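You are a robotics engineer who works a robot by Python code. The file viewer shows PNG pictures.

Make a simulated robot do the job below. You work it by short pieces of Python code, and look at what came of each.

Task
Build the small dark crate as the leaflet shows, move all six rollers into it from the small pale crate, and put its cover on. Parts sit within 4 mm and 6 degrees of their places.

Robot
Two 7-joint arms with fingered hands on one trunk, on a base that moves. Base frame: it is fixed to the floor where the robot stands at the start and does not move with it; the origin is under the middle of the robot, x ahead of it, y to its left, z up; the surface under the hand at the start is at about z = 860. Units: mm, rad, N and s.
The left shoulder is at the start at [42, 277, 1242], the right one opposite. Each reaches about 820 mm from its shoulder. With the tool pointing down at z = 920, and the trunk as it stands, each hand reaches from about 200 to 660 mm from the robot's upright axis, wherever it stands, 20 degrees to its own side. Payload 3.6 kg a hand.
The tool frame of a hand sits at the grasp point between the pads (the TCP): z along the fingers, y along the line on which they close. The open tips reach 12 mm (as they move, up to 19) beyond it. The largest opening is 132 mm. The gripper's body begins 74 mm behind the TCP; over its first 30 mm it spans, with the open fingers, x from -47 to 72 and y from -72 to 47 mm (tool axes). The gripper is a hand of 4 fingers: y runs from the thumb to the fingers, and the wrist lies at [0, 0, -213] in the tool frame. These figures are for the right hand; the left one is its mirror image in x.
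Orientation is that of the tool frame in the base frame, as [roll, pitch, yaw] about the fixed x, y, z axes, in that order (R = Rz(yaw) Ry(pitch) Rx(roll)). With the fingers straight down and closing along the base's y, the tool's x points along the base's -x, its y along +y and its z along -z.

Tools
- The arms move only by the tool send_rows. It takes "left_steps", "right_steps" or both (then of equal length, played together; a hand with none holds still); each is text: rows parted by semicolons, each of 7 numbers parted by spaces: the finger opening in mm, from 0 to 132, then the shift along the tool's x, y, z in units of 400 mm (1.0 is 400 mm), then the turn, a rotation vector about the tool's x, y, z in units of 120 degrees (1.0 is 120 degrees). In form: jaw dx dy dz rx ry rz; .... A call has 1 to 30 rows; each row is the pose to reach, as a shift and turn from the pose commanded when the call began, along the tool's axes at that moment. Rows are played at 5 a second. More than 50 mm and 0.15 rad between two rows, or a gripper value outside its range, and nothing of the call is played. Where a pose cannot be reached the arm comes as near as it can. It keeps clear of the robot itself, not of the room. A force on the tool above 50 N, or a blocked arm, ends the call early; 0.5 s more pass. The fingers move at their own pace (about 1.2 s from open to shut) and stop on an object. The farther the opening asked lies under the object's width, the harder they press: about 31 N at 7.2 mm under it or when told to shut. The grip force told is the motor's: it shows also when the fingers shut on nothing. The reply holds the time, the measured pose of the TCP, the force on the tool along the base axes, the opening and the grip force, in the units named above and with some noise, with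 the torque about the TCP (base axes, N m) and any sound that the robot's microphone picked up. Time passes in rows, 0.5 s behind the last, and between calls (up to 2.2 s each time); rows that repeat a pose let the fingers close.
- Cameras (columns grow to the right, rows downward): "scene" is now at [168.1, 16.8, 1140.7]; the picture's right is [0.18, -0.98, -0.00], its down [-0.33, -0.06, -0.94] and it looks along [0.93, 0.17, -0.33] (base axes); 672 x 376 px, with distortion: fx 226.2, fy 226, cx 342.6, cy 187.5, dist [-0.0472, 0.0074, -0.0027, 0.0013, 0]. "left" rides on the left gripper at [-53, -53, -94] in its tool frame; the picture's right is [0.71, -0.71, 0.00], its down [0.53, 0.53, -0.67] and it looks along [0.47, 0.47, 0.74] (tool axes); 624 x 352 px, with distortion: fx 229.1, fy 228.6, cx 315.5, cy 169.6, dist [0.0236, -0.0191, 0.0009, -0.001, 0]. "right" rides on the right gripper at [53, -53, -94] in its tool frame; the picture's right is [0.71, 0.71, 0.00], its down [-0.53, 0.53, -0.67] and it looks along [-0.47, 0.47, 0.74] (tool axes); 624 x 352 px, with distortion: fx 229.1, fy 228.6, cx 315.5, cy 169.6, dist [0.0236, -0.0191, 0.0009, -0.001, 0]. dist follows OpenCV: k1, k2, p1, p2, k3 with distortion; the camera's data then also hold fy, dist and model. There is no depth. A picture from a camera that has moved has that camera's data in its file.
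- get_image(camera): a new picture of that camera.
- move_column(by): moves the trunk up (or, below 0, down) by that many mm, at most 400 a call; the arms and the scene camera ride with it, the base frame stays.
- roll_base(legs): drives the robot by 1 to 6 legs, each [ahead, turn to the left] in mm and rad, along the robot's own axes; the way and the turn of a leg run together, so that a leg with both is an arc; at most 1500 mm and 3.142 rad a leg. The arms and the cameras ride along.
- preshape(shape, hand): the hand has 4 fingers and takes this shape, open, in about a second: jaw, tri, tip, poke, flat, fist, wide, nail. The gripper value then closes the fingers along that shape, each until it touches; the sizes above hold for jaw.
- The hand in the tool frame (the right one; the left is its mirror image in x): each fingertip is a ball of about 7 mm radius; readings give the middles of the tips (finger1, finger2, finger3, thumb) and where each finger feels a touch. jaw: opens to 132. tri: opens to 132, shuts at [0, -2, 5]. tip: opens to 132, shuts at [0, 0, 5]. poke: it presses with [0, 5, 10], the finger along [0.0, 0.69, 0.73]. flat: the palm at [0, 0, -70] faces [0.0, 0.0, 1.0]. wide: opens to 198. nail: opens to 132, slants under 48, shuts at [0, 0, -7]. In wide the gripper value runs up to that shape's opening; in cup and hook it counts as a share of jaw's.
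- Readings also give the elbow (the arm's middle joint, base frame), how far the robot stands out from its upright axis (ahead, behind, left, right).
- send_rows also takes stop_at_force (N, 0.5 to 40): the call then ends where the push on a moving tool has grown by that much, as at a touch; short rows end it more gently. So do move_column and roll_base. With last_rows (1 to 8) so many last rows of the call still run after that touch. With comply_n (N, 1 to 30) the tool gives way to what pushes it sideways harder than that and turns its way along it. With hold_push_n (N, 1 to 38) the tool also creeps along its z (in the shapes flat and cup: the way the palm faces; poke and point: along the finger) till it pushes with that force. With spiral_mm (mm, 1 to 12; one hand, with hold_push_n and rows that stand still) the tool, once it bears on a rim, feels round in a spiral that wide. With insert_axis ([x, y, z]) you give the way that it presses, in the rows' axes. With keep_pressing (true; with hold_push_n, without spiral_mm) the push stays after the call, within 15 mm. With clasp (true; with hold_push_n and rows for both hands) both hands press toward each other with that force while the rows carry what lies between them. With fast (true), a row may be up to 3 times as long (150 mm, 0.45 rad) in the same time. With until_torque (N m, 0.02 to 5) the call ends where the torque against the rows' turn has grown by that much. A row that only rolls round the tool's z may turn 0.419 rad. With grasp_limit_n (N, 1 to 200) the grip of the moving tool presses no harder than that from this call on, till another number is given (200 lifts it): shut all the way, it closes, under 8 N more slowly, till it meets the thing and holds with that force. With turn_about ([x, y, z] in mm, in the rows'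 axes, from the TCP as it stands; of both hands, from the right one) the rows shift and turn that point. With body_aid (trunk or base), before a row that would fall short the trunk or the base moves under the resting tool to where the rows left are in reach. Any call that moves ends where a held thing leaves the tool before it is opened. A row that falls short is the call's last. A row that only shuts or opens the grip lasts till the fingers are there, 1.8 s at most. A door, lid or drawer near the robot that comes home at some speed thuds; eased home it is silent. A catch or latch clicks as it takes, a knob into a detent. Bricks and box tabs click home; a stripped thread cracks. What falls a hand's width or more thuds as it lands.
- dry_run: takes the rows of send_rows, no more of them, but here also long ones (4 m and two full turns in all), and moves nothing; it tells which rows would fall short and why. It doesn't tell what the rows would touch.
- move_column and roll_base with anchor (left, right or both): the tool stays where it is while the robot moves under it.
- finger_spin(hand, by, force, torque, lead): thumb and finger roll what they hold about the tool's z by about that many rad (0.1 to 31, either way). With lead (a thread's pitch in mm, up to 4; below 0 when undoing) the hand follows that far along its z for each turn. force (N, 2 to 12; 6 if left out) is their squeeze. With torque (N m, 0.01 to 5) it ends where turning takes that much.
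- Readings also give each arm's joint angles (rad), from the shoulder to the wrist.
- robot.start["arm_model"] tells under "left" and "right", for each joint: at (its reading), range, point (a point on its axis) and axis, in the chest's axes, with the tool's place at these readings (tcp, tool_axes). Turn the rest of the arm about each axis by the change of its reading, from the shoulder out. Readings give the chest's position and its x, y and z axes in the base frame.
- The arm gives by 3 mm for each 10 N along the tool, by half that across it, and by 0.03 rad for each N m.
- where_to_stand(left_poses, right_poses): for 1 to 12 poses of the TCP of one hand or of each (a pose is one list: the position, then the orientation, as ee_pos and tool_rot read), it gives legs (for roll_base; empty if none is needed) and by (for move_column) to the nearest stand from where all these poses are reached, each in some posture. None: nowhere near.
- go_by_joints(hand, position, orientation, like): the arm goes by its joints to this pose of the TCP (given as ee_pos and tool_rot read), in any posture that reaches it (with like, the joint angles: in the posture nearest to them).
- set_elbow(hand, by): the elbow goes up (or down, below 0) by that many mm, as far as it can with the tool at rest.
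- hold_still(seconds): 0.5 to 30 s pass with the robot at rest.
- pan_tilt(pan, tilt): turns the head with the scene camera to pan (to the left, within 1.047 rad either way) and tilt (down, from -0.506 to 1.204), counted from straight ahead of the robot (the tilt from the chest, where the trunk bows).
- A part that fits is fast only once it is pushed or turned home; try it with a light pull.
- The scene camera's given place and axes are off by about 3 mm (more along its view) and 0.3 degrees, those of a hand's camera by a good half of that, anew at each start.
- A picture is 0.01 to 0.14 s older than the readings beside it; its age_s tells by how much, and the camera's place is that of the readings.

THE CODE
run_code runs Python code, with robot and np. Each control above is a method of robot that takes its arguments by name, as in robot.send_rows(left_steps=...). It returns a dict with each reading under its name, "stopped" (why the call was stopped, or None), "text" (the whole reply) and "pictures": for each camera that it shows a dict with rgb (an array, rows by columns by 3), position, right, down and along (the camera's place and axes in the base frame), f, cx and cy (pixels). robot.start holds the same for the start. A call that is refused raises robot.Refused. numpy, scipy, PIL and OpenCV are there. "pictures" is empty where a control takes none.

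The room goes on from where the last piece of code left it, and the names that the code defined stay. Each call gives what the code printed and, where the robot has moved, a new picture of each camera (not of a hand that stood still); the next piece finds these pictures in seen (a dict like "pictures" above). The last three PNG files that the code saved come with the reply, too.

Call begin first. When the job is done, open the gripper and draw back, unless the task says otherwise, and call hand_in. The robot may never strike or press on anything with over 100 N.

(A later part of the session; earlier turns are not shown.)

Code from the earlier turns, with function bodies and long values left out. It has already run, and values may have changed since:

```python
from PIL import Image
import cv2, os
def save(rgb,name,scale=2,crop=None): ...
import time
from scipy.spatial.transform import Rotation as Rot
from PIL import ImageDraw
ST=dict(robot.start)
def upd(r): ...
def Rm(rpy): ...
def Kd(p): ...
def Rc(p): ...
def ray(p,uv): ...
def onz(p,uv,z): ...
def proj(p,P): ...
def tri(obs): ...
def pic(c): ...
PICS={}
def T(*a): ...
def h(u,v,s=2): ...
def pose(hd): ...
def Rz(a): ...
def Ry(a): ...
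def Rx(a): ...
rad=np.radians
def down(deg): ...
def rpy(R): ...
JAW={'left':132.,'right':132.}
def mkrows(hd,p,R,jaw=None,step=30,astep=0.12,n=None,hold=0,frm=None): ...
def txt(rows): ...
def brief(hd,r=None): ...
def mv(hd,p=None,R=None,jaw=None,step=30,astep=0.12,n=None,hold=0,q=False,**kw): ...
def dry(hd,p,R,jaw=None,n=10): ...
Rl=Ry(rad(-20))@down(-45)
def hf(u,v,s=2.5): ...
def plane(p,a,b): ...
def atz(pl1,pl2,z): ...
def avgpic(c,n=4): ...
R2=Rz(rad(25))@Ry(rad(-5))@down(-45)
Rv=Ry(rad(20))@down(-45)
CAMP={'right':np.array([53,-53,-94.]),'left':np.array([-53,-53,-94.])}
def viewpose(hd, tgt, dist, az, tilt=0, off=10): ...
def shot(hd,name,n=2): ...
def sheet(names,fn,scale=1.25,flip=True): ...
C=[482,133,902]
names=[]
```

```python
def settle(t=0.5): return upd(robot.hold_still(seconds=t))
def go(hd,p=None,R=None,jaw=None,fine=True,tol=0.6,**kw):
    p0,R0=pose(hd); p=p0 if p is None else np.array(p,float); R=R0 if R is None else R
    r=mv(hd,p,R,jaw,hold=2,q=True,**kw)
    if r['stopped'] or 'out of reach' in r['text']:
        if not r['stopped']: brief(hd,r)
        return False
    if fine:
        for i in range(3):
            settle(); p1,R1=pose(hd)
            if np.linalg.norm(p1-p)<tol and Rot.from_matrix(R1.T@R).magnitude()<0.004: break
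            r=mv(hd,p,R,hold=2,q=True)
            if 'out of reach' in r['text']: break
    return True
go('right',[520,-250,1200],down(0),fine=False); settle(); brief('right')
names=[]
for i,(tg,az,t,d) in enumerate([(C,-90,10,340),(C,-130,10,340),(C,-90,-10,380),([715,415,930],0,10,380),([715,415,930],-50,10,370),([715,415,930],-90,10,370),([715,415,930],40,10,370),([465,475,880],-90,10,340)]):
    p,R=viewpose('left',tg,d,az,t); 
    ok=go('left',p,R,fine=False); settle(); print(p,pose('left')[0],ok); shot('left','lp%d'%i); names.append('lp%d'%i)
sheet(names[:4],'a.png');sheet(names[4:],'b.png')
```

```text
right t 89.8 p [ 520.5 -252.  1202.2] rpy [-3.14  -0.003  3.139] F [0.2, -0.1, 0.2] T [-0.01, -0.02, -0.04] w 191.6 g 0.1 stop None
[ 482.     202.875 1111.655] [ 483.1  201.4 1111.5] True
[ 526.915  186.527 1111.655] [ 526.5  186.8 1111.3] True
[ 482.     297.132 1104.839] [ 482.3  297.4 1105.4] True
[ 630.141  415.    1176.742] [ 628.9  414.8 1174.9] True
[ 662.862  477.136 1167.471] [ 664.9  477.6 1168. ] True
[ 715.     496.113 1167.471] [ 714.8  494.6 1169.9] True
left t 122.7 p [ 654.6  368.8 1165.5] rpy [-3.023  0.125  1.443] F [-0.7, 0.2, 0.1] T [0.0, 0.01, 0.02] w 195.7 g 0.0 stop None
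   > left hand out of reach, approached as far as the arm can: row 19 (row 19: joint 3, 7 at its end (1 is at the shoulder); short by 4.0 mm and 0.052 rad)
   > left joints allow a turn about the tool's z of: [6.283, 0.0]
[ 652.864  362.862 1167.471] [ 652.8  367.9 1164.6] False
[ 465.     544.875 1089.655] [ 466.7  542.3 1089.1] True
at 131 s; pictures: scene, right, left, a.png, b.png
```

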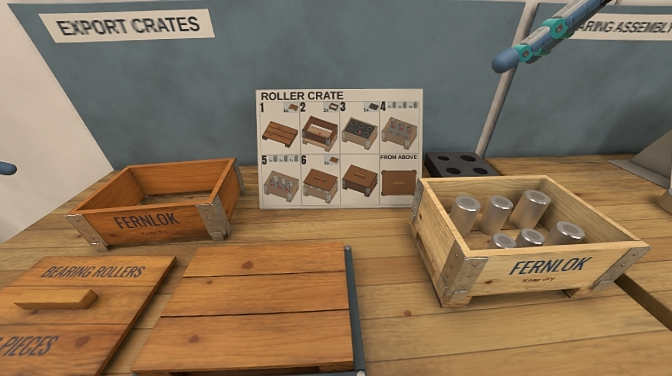

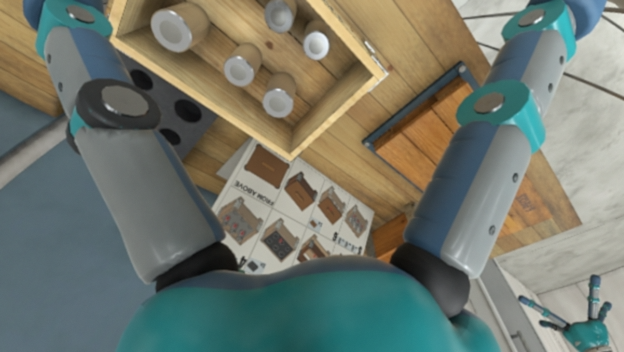

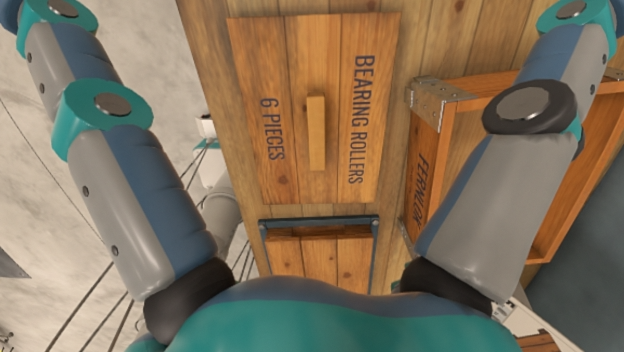

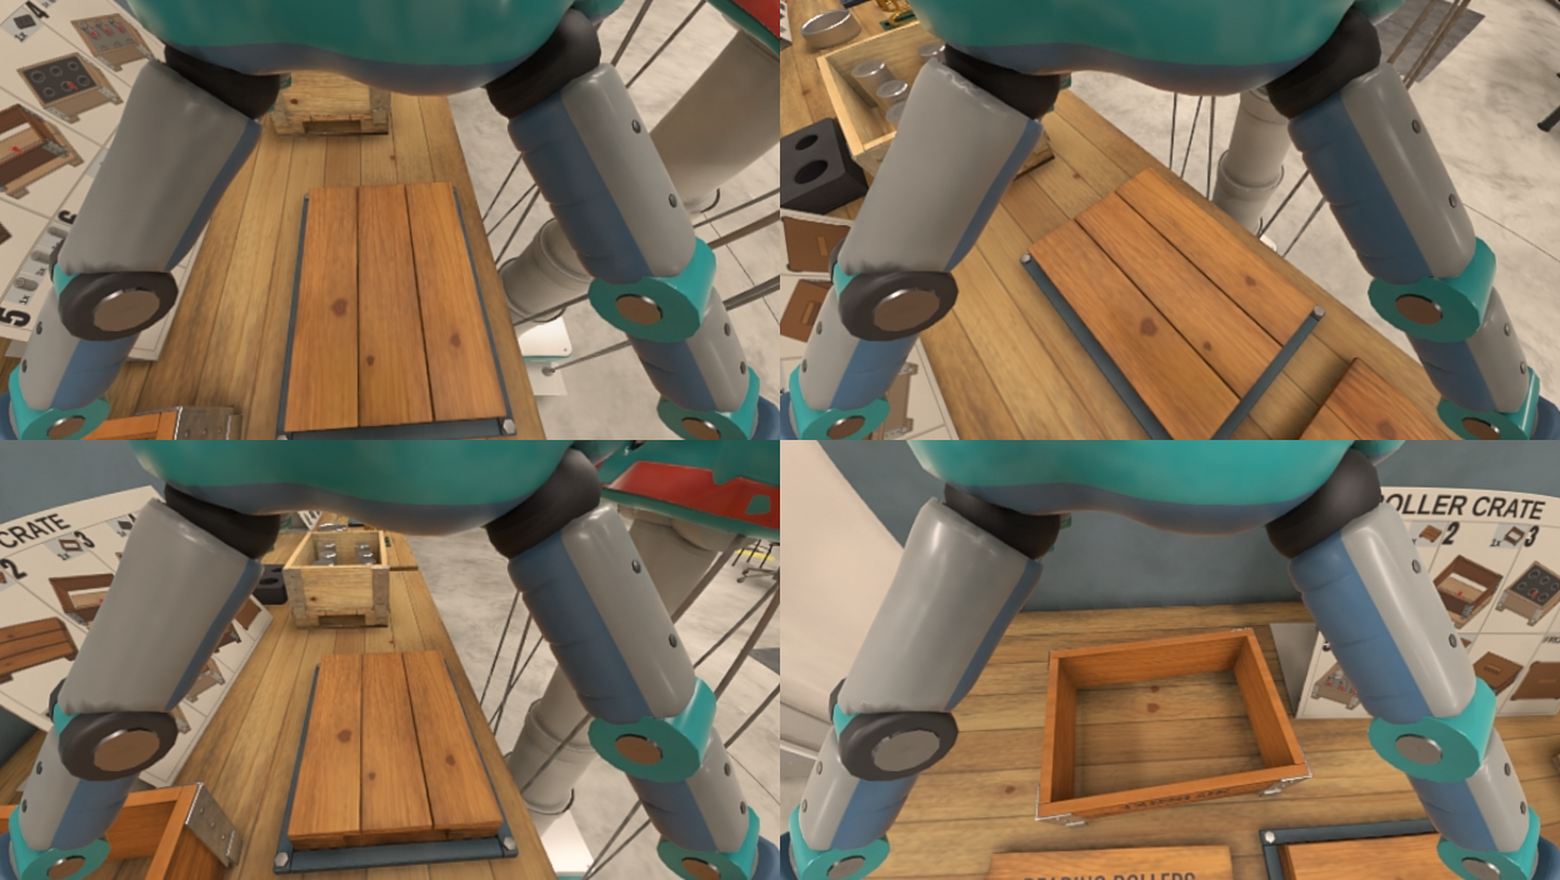

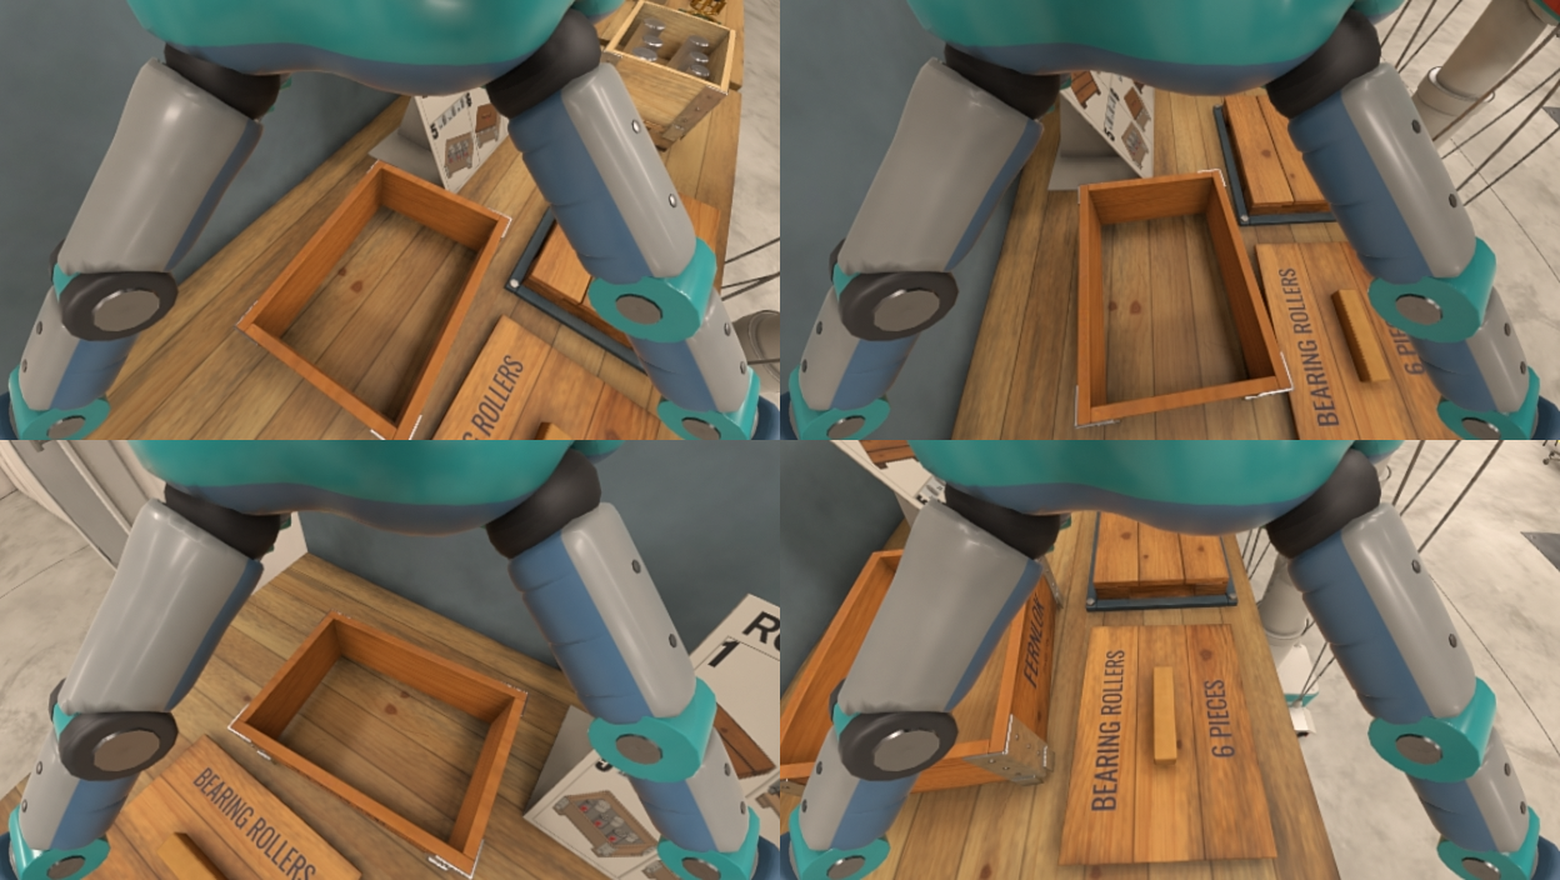

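```python
from scipy.optimize import least_squares
from scipy import ndimage as ndi
def polymask(polys,s=2.5):
    m=np.zeros((352,624),np.uint8)
    for pl in polys: cv2.fillPoly(m,[np.round([hf(u,v,s) for u,v in pl]).astype(np.int32)],1)
    return m
MASK={'right':polymask([[(560,300),(600,245),(720,255),(900,215),(955,230),(990,300),(1145,560),(1145,650),(1235,720),(1270,800),(1270,880),(320,880),(320,780),(360,690),(430,630),(430,550),(540,360)],[(0,0),(290,0),(370,170),(215,490),(180,540),(180,600),(105,760),(0,800)],[(1290,0),(1560,0),(1560,800),(1490,750),(1410,580),(1400,500),(1225,170)]]),
'left':polymask([[(540,270),(600,170),(700,180),(860,205),(960,185),(1005,260),(1160,560),(1165,620),(1240,690),(1300,790),(1300,880),(230,880),(235,800),(295,670),(370,610),(360,520)],[(0,0),(240,0),(285,120),(100,480),(80,590),(20,730),(0,740)],[(1270,0),(1560,0),(1560,780),(1520,730),(1450,560),(1440,490),(1245,130)]])}
def getmask(p):
    if 'mask' in p: return p['mask']
    if p['cam']=='scene': return np.ones(p['rgb'].shape[:2],np.uint8)
    return MASK[p['cam']]
CAL={'left':np.zeros(6),'right':np.zeros(6),'scene':np.zeros(6)}
def cor(p,c=None):
    c=CAL[p['cam']] if c is None else c
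    q=dict(p); R=Rc(p); q['position']=p['position']+R@c[:3]; R2=R@Rot.from_rotvec(c[3:]).as_matrix()
    q['right'],q['down'],q['along']=R2.T; return q
def fproj(p,P):
    X=(np.asarray(P,float).reshape(-1,3)-p['position'])@Rc(p); z=np.maximum(X[:,2],1e-3)
    x=X[:,0]/z;y=X[:,1]/z;r2=np.minimum(x*x+y*y,3.2);k1,k2,p1,p2,k3=p['dist']
    f=1+k1*r2+k2*r2*r2
    return np.c_[p['f']*(x*f+2*p1*x*y+p2*(r2+2*x*x))+p['cx'],p['fy']*(y*f+p1*(r2+2*y*y)+2*p2*x*y)+p['cy']]
def rect(p,O,U,V,nu,nv,res=1.,gray=False):
    gu,gv=np.meshgrid(np.arange(nu)*res,np.arange(nv)*res)
    P=np.array(O,float)+gu[...,None]*np.array(U,float)+gv[...,None]*np.array(V,float)
    uv=fproj(p,P.reshape(-1,3)).reshape(nv,nu,2).astype(np.float32)
    im=cv2.remap(p['rgb'],uv[...,0],uv[...,1],cv2.INTER_CUBIC)
    m=cv2.remap(getmask(p),uv[...,0],uv[...,1],cv2.INTER_NEAREST)
    return im,m,uv,P
def ortho(p,x0,x1,y0,y1,z,res=1.):
    return rect(p,[x1,y1,z],[0,-1,0],[-1,0,0],int((y1-y0)/res),int((x1-x0)/res),res)
for k in ['s6']:
    upd(robot.pan_tilt(pan=0.3,tilt=0.85)); settle(); p=avgpic('scene',2); p['cam']='scene'; PICS[k]=p
nm=['rp0','rp1','rp2','rp3','lp0','lp1','lp2','s4','s6']
ims=[ortho(PICS[k],350,620,-40,310,902,0.7)[0] for k in nm]
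save(np.vstack([np.hstack(ims[i:i+3]) for i in (0,3,6)]),'a.png',1)
```

```text
at 136 s; pictures: scene, a.png
```

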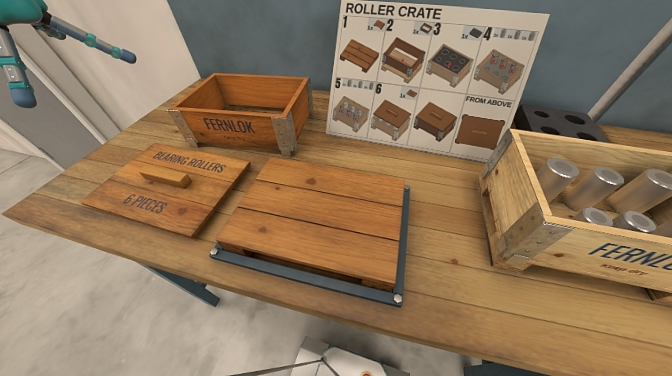

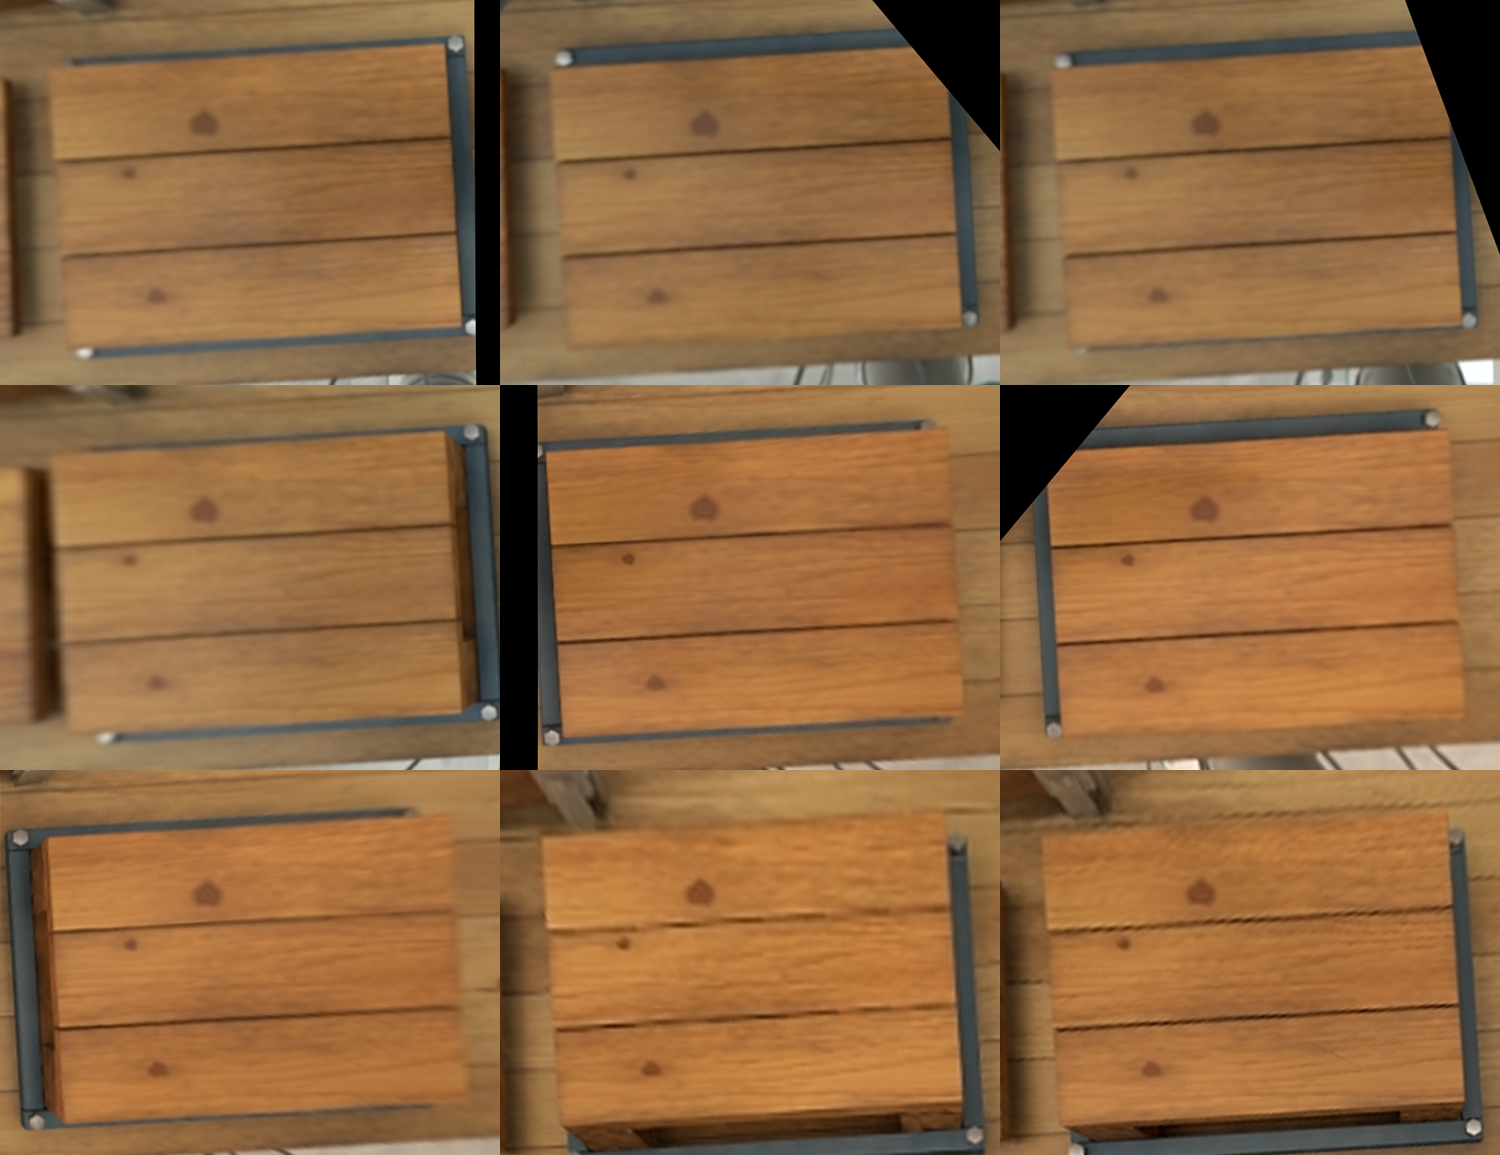

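```python
def patch(p,X,U,V,half,res):
    n=int(2*half/res)+1; hh=(n-1)/2*res
    im,m,uv,P=rect(p,np.array(X)-hh*U-hh*V,U,V,n,n,res)
    g=im.astype(np.float32).mean(2)
    return g,m,uv
def track(X,U,V,names,half=16,srch=8,res=0.7,thr=0.85):
    U=np.array(U,float);V=np.array(V,float);N=np.cross(U,V); c=[]
    for k in names:
        p=cor(PICS[k]); d=p['position']-X; dist=np.linalg.norm(d); cs=abs(d@N)/dist
        if (-d)@p['along']/dist<0.62 or cs<0.45: continue
        g,m,uv=patch(p,X,U,V,half+srch,res)
        s=int(srch/res)
        if m[s//2:-s//2,s//2:-s//2].min()==0: continue
        c.append((dist/cs*((-d)@p['along']/dist),k,g,p))
    if len(c)<3: return []
    c.sort(key=lambda a:a[0]); s=int(srch/res); out=[]
    for q,k,g,p in c:
        sg=max(0.5,0.8*np.sqrt(max(q*q-c[0][0]**2,0))/229/res)
        tpl=ndi.gaussian_filter(c[0][2],sg)[s:-s,s:-s]
        r=cv2.matchTemplate(ndi.gaussian_filter(g,0.5),tpl,cv2.TM_CCOEFF_NORMED); j,i=np.unravel_index(r.argmax(),r.shape)
        if r[j,i]<thr or min(i,j)==0 or max(i,j)==r.shape[0]-1: continue
        hx=r[j,i-1]-2*r[j,i]+r[j,i+1];hy=r[j-1,i]-2*r[j,i]+r[j+1,i]
        if max(hx,hy)>-0.004: continue
        di=0.5*(r[j,i-1]-r[j,i+1])/hx; dj=0.5*(r[j-1,i]-r[j+1,i])/hy
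        out.append((k,fproj(p,X+(i+di-s)*res*U+(j+dj-s)*res*V)[0]))
    return out if len(out)>=3 else []
names=[k for k in PICS if k not in('r0','l0')]
cand=[]
U0=np.array([0,-1.,0]);V0=np.array([-1.,0,0])
def feats(k,O,U,V,w,hh,n=30,md=22,ql=0.03):
    im,m,uv,P=rect(cor(PICS[k]),O,U,V,int(w),int(hh),1.)
    g=cv2.GaussianBlur(im.mean(2).astype(np.float32),(0,0),1.5)
    f=cv2.goodFeaturesToTrack(g,n,ql,md,mask=cv2.erode(m,np.ones((31,31),np.uint8)),blockSize=11)
    return [(P[int(b),int(a)],np.array(U,float),np.array(V,float)) for a,b in f.reshape(-1,2)] if f is not None else []
cand+=feats('lp0',[565,255,902],U0,V0,245,165,10)
cand+=feats('lp7',[540,595,877],U0,V0,235,45,12)+feats('lp7',[435,595,877],U0,V0,235,45,8)
Vl=np.array([-141,0,-268.]);Vl/=np.linalg.norm(Vl)
cand+=feats('s6',np.array([886,218,1127.])+U0*15+Vl*15,U0,Vl,390,270,50,28)
cand+=feats('s6',[720,-30,860],U0,V0,110,370,10)+feats('lp5',[780,520,860],U0,V0,200,130,6)
tracks=[]
for X,U,V in cand:
    o=track(X,U,V,names)
    if o: tracks.append((X,U,V,o))
print(len(cand),len(tracks),sum(len(t[3]) for t in tracks))
from collections import Counter
print(Counter(k for t in tracks for k,_ in t[3]))
def BA(tracks,sp=0.5,sr=0.0007):
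    ks=sorted({k for t in tracks for k,_ in t[3]}); cams=['left','right','scene']
    obs={k:([i for i,t in enumerate(tracks) for kk,_ in t[3] if kk==k],np.array([uv for t in tracks for kk,uv in t[3] if kk==k])) for k in ks}
    x0=np.r_[np.concatenate([CAL[c] for c in cams]),np.zeros(6*len(ks)),np.concatenate([t[0] for t in tracks])]
    def f(x,ret=False):
        P=x[18+6*len(ks):].reshape(-1,3); R=[];E={}
        for j,k in enumerate(ks):
            c=x[cams.index(PICS[k]['cam'])*6:][:6]+x[18+6*j:][:6]
            e=fproj(cor(PICS[k],c),P[obs[k][0]])-obs[k][1]; E[k]=e
            e=e.ravel()/0.25; R.append(np.sign(e)*np.sqrt(2*(np.sqrt(1+e*e)-1)))
        R.append(x[:18]/np.r_[[2]*3,[.003]*3,[2]*3,[.003]*3,[3,3,4],[.005]*3])
        R.append((x[18:18+6*len(ks)].reshape(-1,6)/np.r_[[sp]*3,[sr]*3]).ravel())
        return E if ret else np.concatenate(R)
    r=least_squares(f,x0,x_scale='jac',max_nfev=40)
    for i,c in enumerate(cams): CAL[c]=r.x[6*i:6*i+6]; print(c,CAL[c][:3],np.degrees(CAL[c][3:]))
    E=f(r.x,True)
    for j,k in enumerate(ks): print(k,len(E[k]),'med',np.median(np.abs(E[k])).round(2),r.x[18+6*j:][:3].round(2),np.degrees(r.x[18+6*j:][3:6]).round(2))
    return r.x[18+6*len(ks):].reshape(-1,3)
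t0=time.time();P3=BA(tracks);print(time.time()-t0)
print(np.array([p for p in P3 if p[0]<735]))
```

```text
86 69 470
Counter({'s4': 52, 's3': 52, 's0': 52, 's6': 51, 's2': 48, 's1': 32, 'r1': 29, 'r3': 20, 'lp7': 17, 'r2': 15, 'lp5': 13, 'lp6': 10, 'r4': 10, 'rp1': 8, 'rp0': 8, 'lp0': 7, 'lp2': 7, 'lp3': 7, 'rp3': 6, 's5': 6, 'rp2': 5, 'lp4': 5, 'r5': 4, 'lp1': 3, 'l1': 3})
left [-0.327 -0.013  2.511] [ 0.118  0.061 -0.128]
right [ 1.138  1.84  -2.626] [0.014 0.    0.103]
scene [1.303 0.609 5.665] [-0.049 -0.07   0.085]
l1 3 med 0.09 [-0.02  0.06  0.08] [-0.01 -0.   -0.  ]
lp0 7 med 0.06 [-0.76  0.38 -0.31] [-0.02 -0.02 -0.  ]
lp1 3 med 0.08 [-0.03  0.43  0.29] [-0.02  0.   -0.  ]
lp2 7 med 0.08 [-0.07 -0.57 -0.37] [0.02 0.   0.  ]
lp3 7 med 0.04 [ 0.73 -0.17 -0.2 ] [ 0.01  0.03 -0.  ]
lp4 5 med 0.04 [-0.48 -0.05 -0.26] [ 0.01 -0.03 -0.  ]
lp5 13 med 0.03 [0.55 0.11 0.03] [-0.01  0.02  0.02]
lp6 10 med 0.02 [-0.17  0.03  0.26] [-0.   -0.02  0.01]
lp7 17 med 0.04 [ 0.22 -0.21  0.65] [ 0.02  0.01 -0.02]
r1 29 med 0.05 [-0.05  0.07  0.27] [-0.   -0.    0.03]
r2 15 med 0.05 [-0.06  1.01  0.  ] [-0.02 -0.01 -0.01]
r3 20 med 0.04 [-0.16  0.32  0.26] [-0.01 -0.   -0.02]
r4 10 med 0.04 [ 0.17 -0.03  0.07] [0.   0.01 0.01]
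r5 4 med 0.03 [ 0.34 -0.56 -0.3 ] [ 0.02  0.03 -0.01]
rp0 8 med 0.06 [ 0.37 -0.75  0.07] [0.03 0.01 0.01]
rp1 8 med 0.05 [-0.09 -0.02 -0.24] [-0.02 -0.01 -0.01]
rp2 5 med 0.08 [ 0.12  0.33 -0.11] [-0.02 -0.    0.01]
rp3 6 med 0.07 [-0.58 -0.25 -0.19] [ 0.01 -0.03 -0.01]
s0 52 med 0.04 [ 0.01  0.21 -0.07] [-0.02  0.01  0.01]
s1 32 med 0.03 [-0.09  0.14 -0.18] [-0.   -0.02 -0.01]
s2 48 med 0.04 [ 0.05 -0.06  0.01] [ 0.   -0.01 -0.01]
s3 52 med 0.03 [0.1  0.04 0.11] [-0.01  0.    0.01]
s4 52 med 0.04 [ 0.01 -0.07  0.02] [-0.    0.01 -0.  ]
s5 6 med 0.04 [ 0.06 -0.18 -0.07] [ 0.01 -0.    0.  ]
s6 51 med 0.04 [-0.11 -0.05  0.27] [0.01 0.01 0.  ]
17.020342588424683
[[497.618 219.274 902.884]
 [411.201 204.736 903.232]
 [530.281 172.839 902.889]
 [472.091 108.919 903.341]
 [521.733 485.056 875.755]
 [522.914 449.398 875.637]
 [523.454 381.775 874.764]
 [536.58  526.842 875.674]
 [523.415 412.781 874.884]
 [517.621 540.726 875.757]
 [538.48  555.668 875.702]
 [515.716 515.838 875.704]
 [413.5   441.67  874.893]
 [394.4   456.673 875.107]
 [394.529 427.908 875.164]
 [413.878 393.107 875.163]
 [407.086 538.122 874.427]
 [393.679 -34.424 872.955]]
at 136 s; pictures: none, as the robot has not moved
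```

```python
def rectc(cx,cy,a,W,L,z):
    R=Rz(a); return np.array([[cx,cy,z]+R@[sx*W/2,sy*L/2,0] for sx,sy in [(-1,1),(-1,-1),(1,-1),(1,1)]])
def segs(c,trim=0,n=24):
    out=[]
    for i in range(len(c)):
        a,b=c[i],c[(i+1)%len(c)]; d=(b-a)/np.linalg.norm(b-a); out.append(np.linspace(a+trim*d,b-trim*d,n))
    return out
def circ(c,r,n=32,a0=0,a1=2*np.pi):
    t=np.linspace(a0,a1,n); return np.array(c)+r*np.c_[np.cos(t),np.sin(t),0*t]
def edgefit(model,x0,names,ranges=(3,2,1.5,1.2),prior=None,minq=3,verbose=True):
    # model(x,p)-> list of polylines
    x=np.array(x0,float); ps=[cor(PICS[k]) for k in names]
    ims=[p['rgb'].astype(np.float32) for p in ps]
    for rg in ranges:
        M=[]
        for p,im in zip(ps,ims):
            pl=model(x,p); 
            if not pl: M.append(None); continue
            uv=[fproj(p,a) for a in pl]; tg=np.vstack([np.gradient(u,axis=0) for u in uv]); uv=np.vstack(uv)
            nr=np.c_[-tg[:,1],tg[:,0]]; nr/=np.linalg.norm(nr,axis=1)[:,None]+1e-9
            s=np.arange(-rg-0.5,rg+0.51,0.1); tt=np.c_[nr[:,1],-nr[:,0]]
            def samp(o):
                q=(uv[:,None]+(s+o)[None,:,None]*nr[:,None])
                return sum(np.stack([ndi.map_coordinates(im[...,c],[q[...,1]+w*tt[:,None,1],q[...,0]+w*tt[:,None,0]],order=1,mode='nearest') for c in range(3)],-1) for w in(-1,0,1))/3
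            g=np.linalg.norm(samp(.6)-samp(-.6),axis=2); g=ndi.gaussian_filter1d(g,3,axis=1,mode='nearest')
            j=g.argmax(1); mk=getmask(p); H,W=mk.shape
            ins=(uv[:,0]>3)&(uv[:,0]<W-4)&(uv[:,1]>3)&(uv[:,1]<H-4)
            ok=ins&(j>0)&(j<len(s)-1)&(g.max(1)>minq)&(mk[np.clip(uv[:,1].astype(int),0,H-1),np.clip(uv[:,0].astype(int),0,W-1)]>0)
            M.append((ok,uv+s[j][:,None]*nr,nr,np.clip(g.max(1)/15,0.3,1)))
        xr=x.copy()
        def f(xx,sep=False):
            R=[]
            for p,m in zip(ps,M):
                if m is None: R.append(np.zeros(0)); continue
                u=fproj(p,np.vstack(model(xx,p))); R.append((((u-m[1])*m[2]).sum(1)*(1 if sep else m[3]))[m[0]])
            if sep: return R
            if prior is not None: R.append((xx-np.array(x0))/np.array(prior)*0.3)
            return np.concatenate(R)
        x=least_squares(f,x,loss='soft_l1',f_scale=0.25,x_scale='jac').x
    if verbose: print(np.round(x,3),[(k,len(e),round(float(np.median(abs(e))),2)) for k,e in zip(names,f(x,True)) if len(e)])
    return x
def overlay(k,pls,scale=3,crop=None,col=(0,255,0)):
    p=cor(PICS[k]); im=Image.fromarray(p['rgb']).resize((p['rgb'].shape[1]*scale,p['rgb'].shape[0]*scale),Image.BICUBIC); d=ImageDraw.Draw(im)
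    al=[]
    for a in pls:
        u=(fproj(p,a)+.5)*scale-.5; al.append(u)
        for q in u: d.ellipse([q[0]-.8,q[1]-.8,q[0]+.8,q[1]+.8],fill=col)
    if crop=='auto':
        u=np.vstack(al); im=im.crop((max(0,u[:,0].min()-40),max(0,u[:,1].min()-40),min(im.width,u[:,0].max()+40),min(im.height,u[:,1].max()+40)))
    return im.rotate(180) if p['cam']!='scene' else im
def tile(ims,fn,cols=2):
    w=max(i.width for i in ims);hh=max(i.height for i in ims);rows=(len(ims)+cols-1)//cols
    o=Image.new('RGB',(w*cols,hh*rows))
    for j,i in enumerate(ims): o.paste(i,(j%cols*w,j//cols*hh))
    o.save(fn)
mp=lambda x,p: segs(rectc(*x),8)
PAL=edgefit(mp,[481,132,0.05,200,280,903],['rp0','rp1','rp2','lp0','lp1','lp2','rp3','s6','s4'])
mc=lambda x,p: segs(rectc(*x[:6]),45)+segs(rectc(x[0],x[1],x[2],x[3]-2*x[6],x[4]-2*x[6],x[5]),8)
for k in ['lp3','lp5']:
    pass
print(onz(cor(PICS['lp5']),[hf(2*(1081-780),2*187),hf(2*(1217-780),2*173),hf(2*(1288-780),2*388),hf(2*(1079-780),2*423)],963))
COL=edgefit(mc,[714,417,0.17,200,280,963,10],['lp3','lp4','lp5','lp6'],ranges=(4,3,2,1.5,1.2))
tile([overlay(k,mc(COL,0),3,'auto') for k in ['lp3','lp4','lp5','lp6']],'a.png')
```

```text
[480.824 131.91    0.06  199.235 279.337 902.746] [('rp0', 95, 0.31), ('rp1', 77, 0.6), ('rp2', 83, 0.39), ('lp0', 96, 0.31), ('lp1', 86, 0.4), ('lp2', 94, 0.21), ('rp3', 96, 0.49), ('s6', 91, 0.3), ('s4', 95, 0.2)]
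[[829.723 296.276 963.   ]
 [638.545 269.41  963.   ]
 [597.446 538.921 963.   ]
 [789.155 566.791 963.   ]]
[713.641 415.084   0.149 199.052 279.266 962.485  11.473] [('lp3', 192, 0.6), ('lp4', 191, 0.3), ('lp5', 190, 0.3), ('lp6', 192, 0.15)]
at 136 s; pictures: a.png
```

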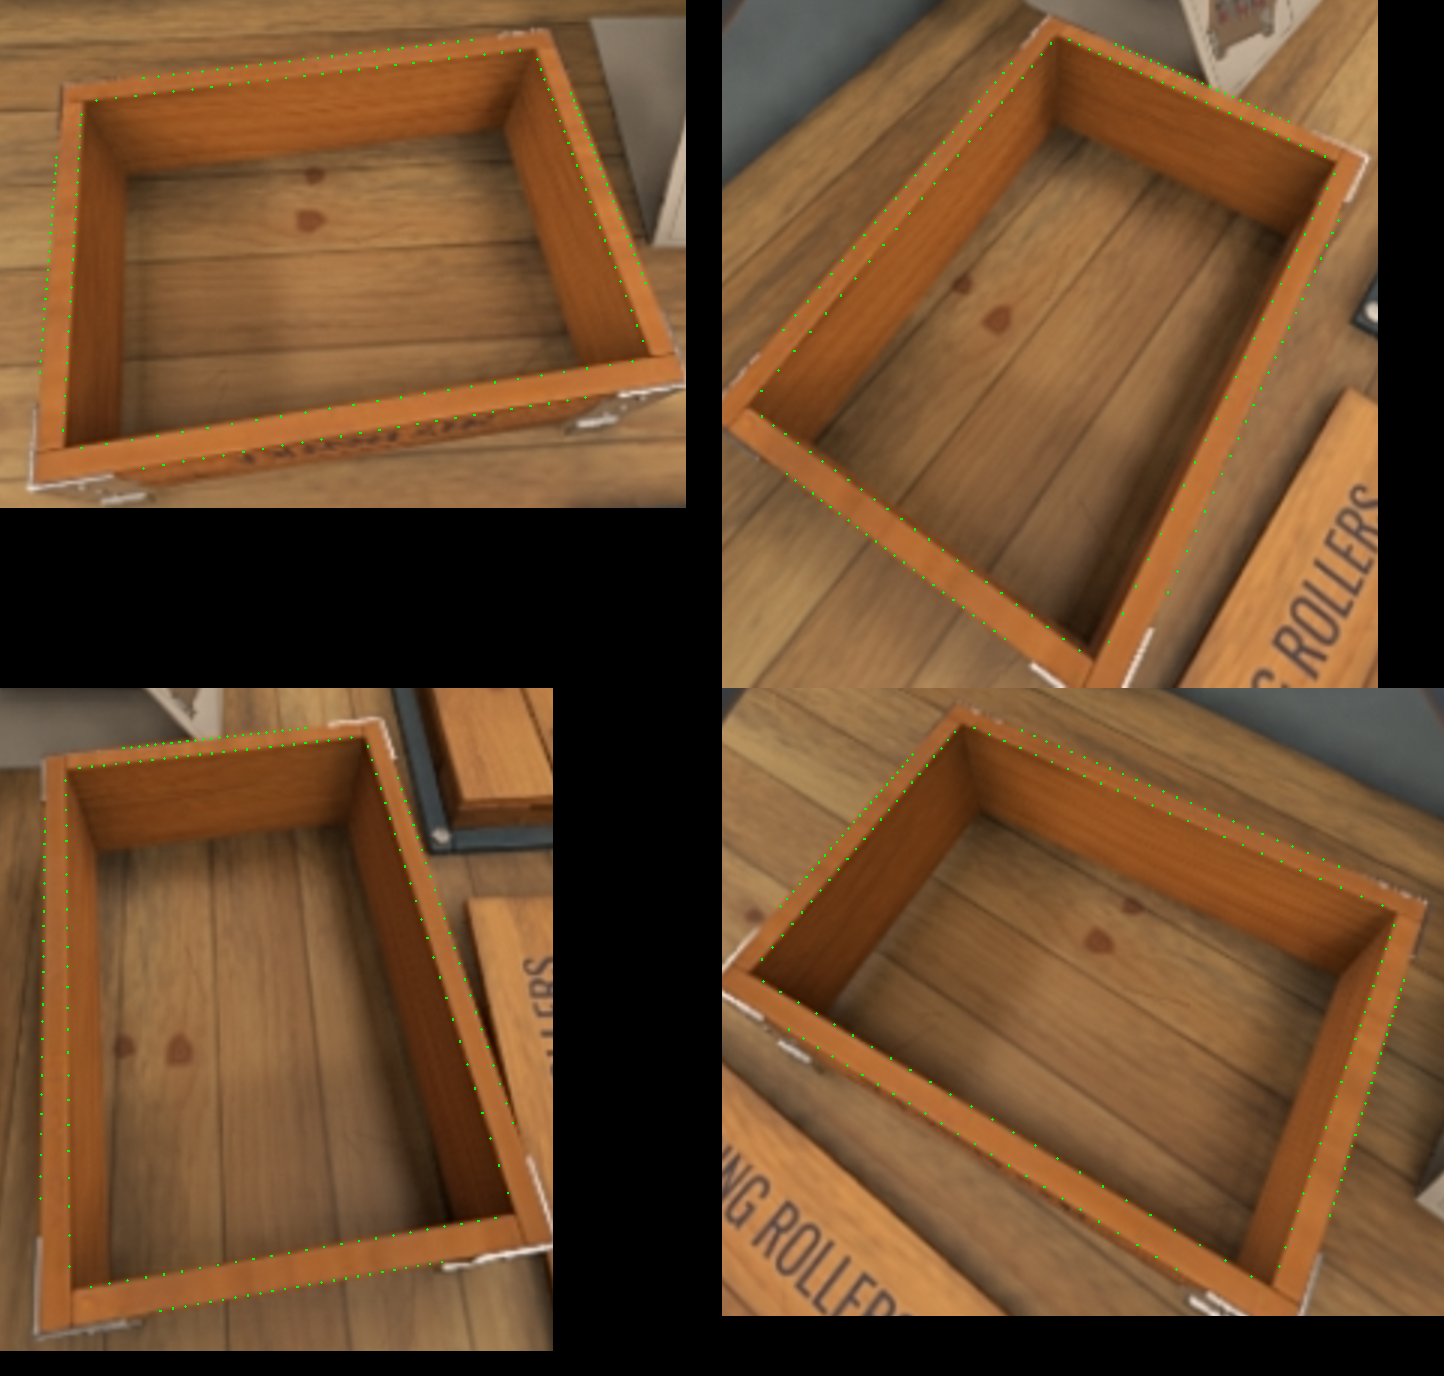

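```python
go('left',[560,430,1130],down(0),fine=False)
for sh in ['tri','tip']:
    r=upd(robot.preshape(shape=sh,hand='left')); JAW['left']=132; print(sh,ST['left_width'],ST['left_fingertips'])
    for w in [60,30,10]:
        mv('left',jaw=w,hold=3,q=True); print(sh,w,ST['left_width'],ST['left_fingertips'])
    upd(robot.pan_tilt(pan=0.7,tilt=0.35)); PICS['t'+sh]=pic('scene'); PICS['u'+sh]=pic('left')
    mv('left',jaw=60,hold=3,q=True)
sheet(['ttri','utri','ttip','utip'],'a.png')
save(PICS['s6']['rgb'],'b.png',8,(160,70,320,175))
```

```text
tri 132.0 [[-73.2, 0.1, 5.4], [0.0, 74.7, 4.8], [73.3, 0.0, 4.6], [0.3, -74.0, 5.4]]
tri 60 58.9 [[-37.2, -0.1, 5.2], [-0.6, 36.5, 6.3], [37.2, 0.5, 6.7], [0.4, -37.2, 5.3]]
tri 30 29.7 [[-21.0, -0.2, 5.0], [0.0, 21.0, 5.5], [20.3, -0.1, 4.6], [0.6, -22.3, 4.9]]
tri 10 9.8 [[-12.1, 0.3, 5.0], [0.0, 12.0, 5.2], [11.0, -0.1, 5.0], [-0.2, -10.5, 4.9]]
tip 131.9 [[-93.2, 0.2, -6.3], [-0.1, 72.4, 6.9], [91.7, 0.0, -5.8], [0.3, -71.8, 6.0]]
tip 60 59.6 [[-97.1, 0.0, -9.4], [-0.3, 36.9, 5.1], [95.4, -0.1, -7.9], [-0.7, -37.0, 4.7]]
tip 30 29.2 [[-91.9, 0.7, -5.3], [0.2, 22.0, 4.8], [96.2, 0.0, -10.4], [0.5, -21.7, 5.9]]
tip 10 10.7 [[-93.0, -0.1, -6.5], [-0.6, 11.3, 4.9], [94.4, 0.2, -8.2], [-0.7, -11.6, 5.2]]
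at 167 s; pictures: scene, left, a.png, b.png
```

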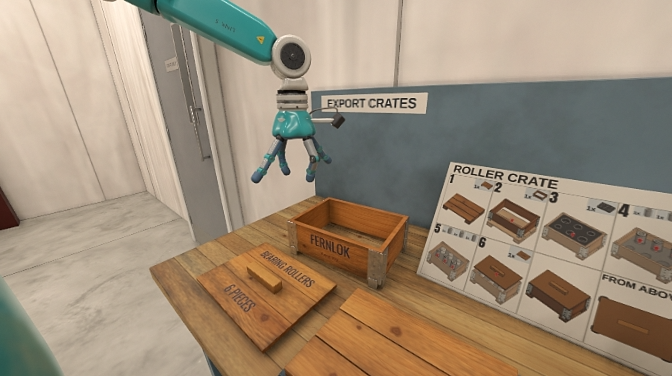

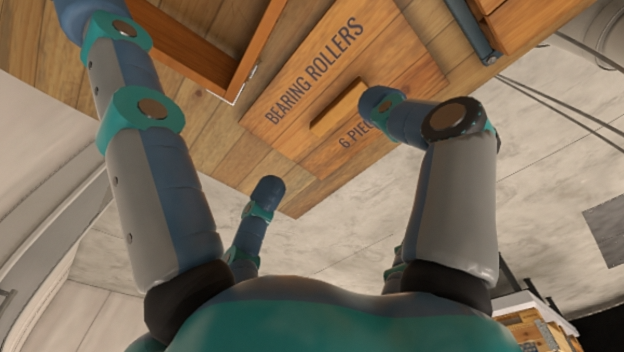

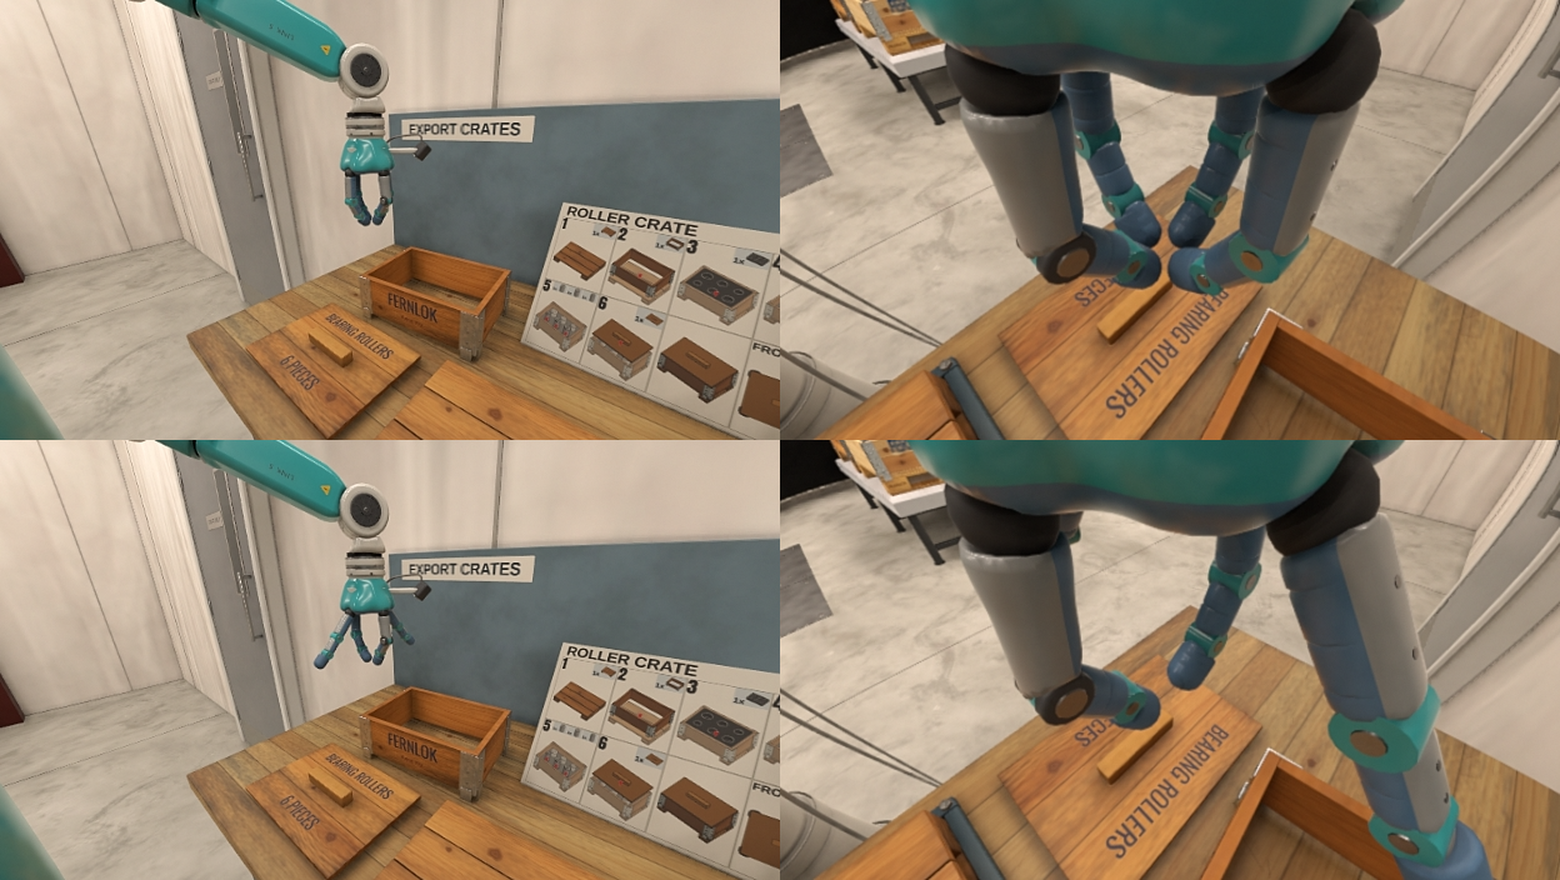

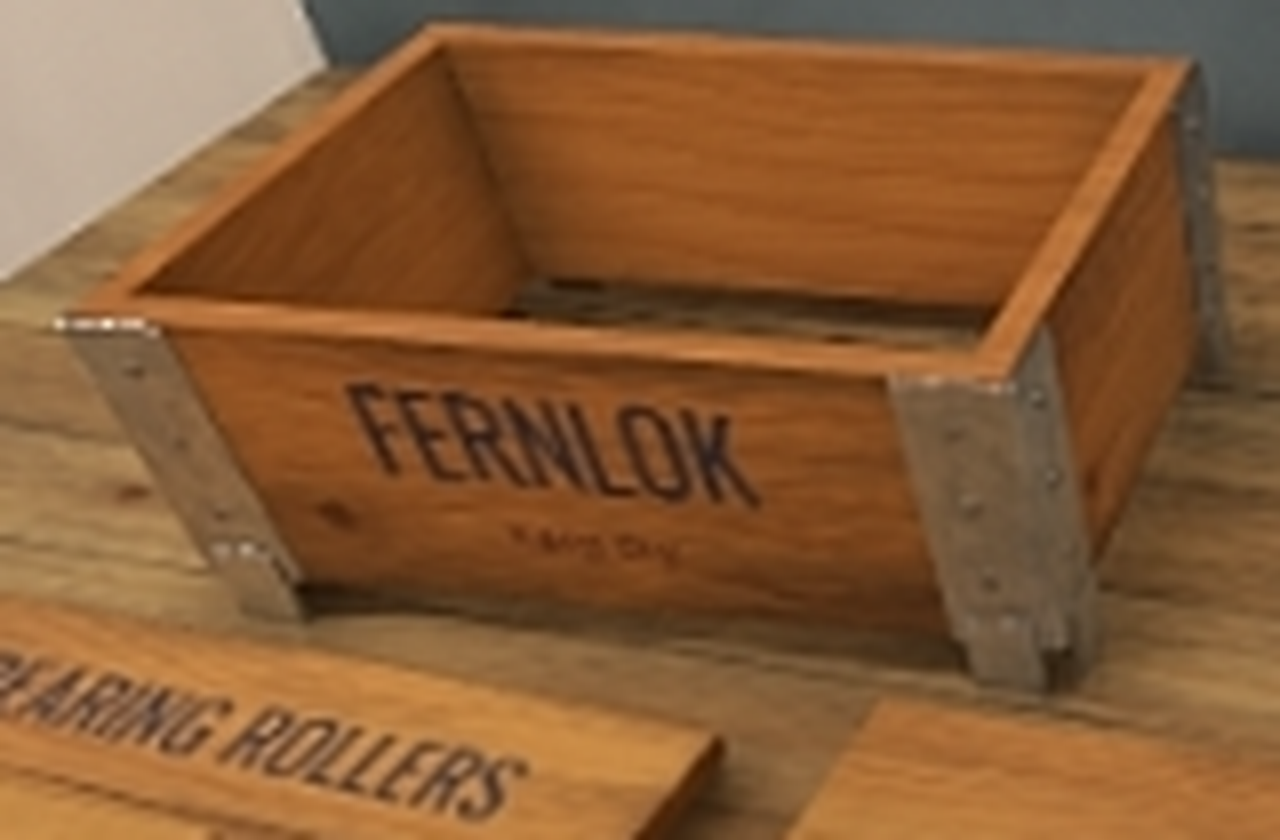

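```python
def grips(cx,cy,a,z,tilt=0,hw=134):
    Rr=Rz(a)@Ry(rad(-tilt))
    return {'left':(np.array([cx,cy,z])+Rz(a)@[0,hw,0],Rr@down(135)),'right':(np.array([cx,cy,z])+Rz(a)@[0,-hw,0],Rr@down(45))}
def PL(g,hd): return [*g[hd][0],*rpy(g[hd][1])]
for tilt in [0,15,25]:
    G=[grips(COL[0],COL[1],COL[2],z,tilt) for z in (940,1030)]
    G2=[grips(PAL[0],PAL[1],PAL[2],z,tilt) for z in (970,1030)]
    for gg in (G,G2,G+G2):
        r=robot.where_to_stand(left_poses=[PL(g,'left') for g in gg],right_poses=[PL(g,'right') for g in gg]); 
        x,y,th=ST['robot x, y, heading']
        if r.get('legs') is not None:
            for a,t in r['legs']:
                x+=a*np.cos(th+t/2);y+=a*np.sin(th+t/2);th+=t
        print(tilt,r['text'].replace('\n',' '),'->',round(x),round(y),round(th,2))
print(onz(cor(PICS['s3']),[h(250,425),h(50,338)],0))
print(onz(cor(PICS['s6']),[(3,214),(120,268),(300,335)],860))
print(ST['chest position'])
```

```text
0 legs: [[0.0, 1.405], [456.2, 0.0], [0.0, -1.405]] by: -200.0 -> 194 449 -0.0
0 legs: [] by: 0.0 -> 117 -1 -0.0
0 legs: [[0.0, 1.374], [382.4, 0.0], [0.0, -1.374]] by: -200.0 -> 193 374 -0.0
15 legs: [[0.0, 1.25], [237.2, 0.0], [0.0, -0.988]] by: -200.0 -> 192 224 0.26
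15 legs: [] by: 0.0 -> 117 -1 -0.0
15 legs: [[0.0, 1.374], [382.4, 0.0], [0.0, -1.374]] by: -200.0 -> 193 374 -0.0
25 legs: [[0.0, 1.25], [237.2, 0.0], [0.0, -0.988]] by: -100.0 -> 192 224 0.26
25 legs: [] by: 0.0 -> 117 -1 -0.0
25 legs: [[0.0, -1.571], [-375.0, 0.0], [0.0, 1.571]] by: -200.0 -> 118 374 -0.0
[[ 758.594 2417.381    0.   ]
 [ 716.632 4554.895    0.   ]]
[[293.643 758.279 860.   ]
 [289.821 417.251 860.   ]
 [298.424  92.508 860.   ]]
[118.7, 0.9, 1347.1]
at 171 s; pictures: scene
```

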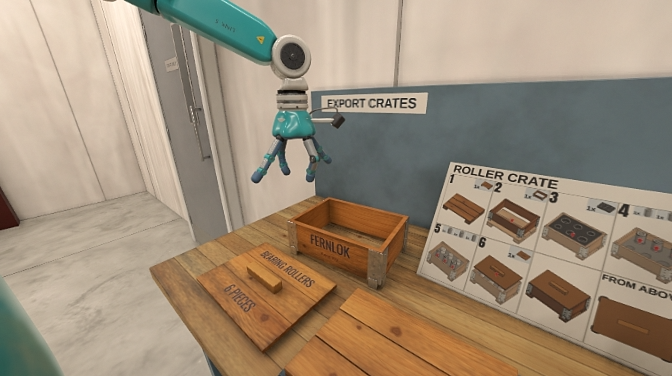

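```python
for hd in ('left','right'):
    upd(robot.preshape(shape='jaw',hand=hd)); JAW[hd]=132
go('left',[560,220,1170],down(135),jaw=70,fine=False); go('right',[560,-220,1170],down(45),jaw=70,fine=False)
brief('left');brief('right')
def base(): return np.array(ST['robot x, y, heading'],float)
def roll(legs,**kw):
    r=upd(robot.roll_base(legs=legs,**kw)); print('base',ST['robot x, y, heading'],'chest',ST['chest position'],r['stopped'])
    known=('time','left_','right_','trunk travel','robot x','stands out','chest','head pan')
    for l in r['text'].split('\n'):
        if not l.startswith(known): print('   >',l)
    return r
upd(robot.pan_tilt(pan=0,tilt=0.7))
roll([[-110,0],[0,np.pi/2],[320,0],[0,-np.pi/2+0.1]])
```

```text
left t 181.9 p [ 561.   220.2 1169.8] rpy [-3.136  0.002 -0.785] F [-0.7, 0.4, 0.5] T [0.04, 0.0, 0.0] w 69.7 g 0.0 stop None
right t 181.9 p [ 557.3 -220.3 1168.7] rpy [ 3.136 -0.003 -2.351] F [-0.4, 0.3, 0.8] T [0.03, -0.05, -0.02] w 69.0 g 0.1 stop None
base [16.2, 341.1, 0.062] chest [19.0, 338.2, 1347.8] None
at 194 s; pictures: scene, right, left
```

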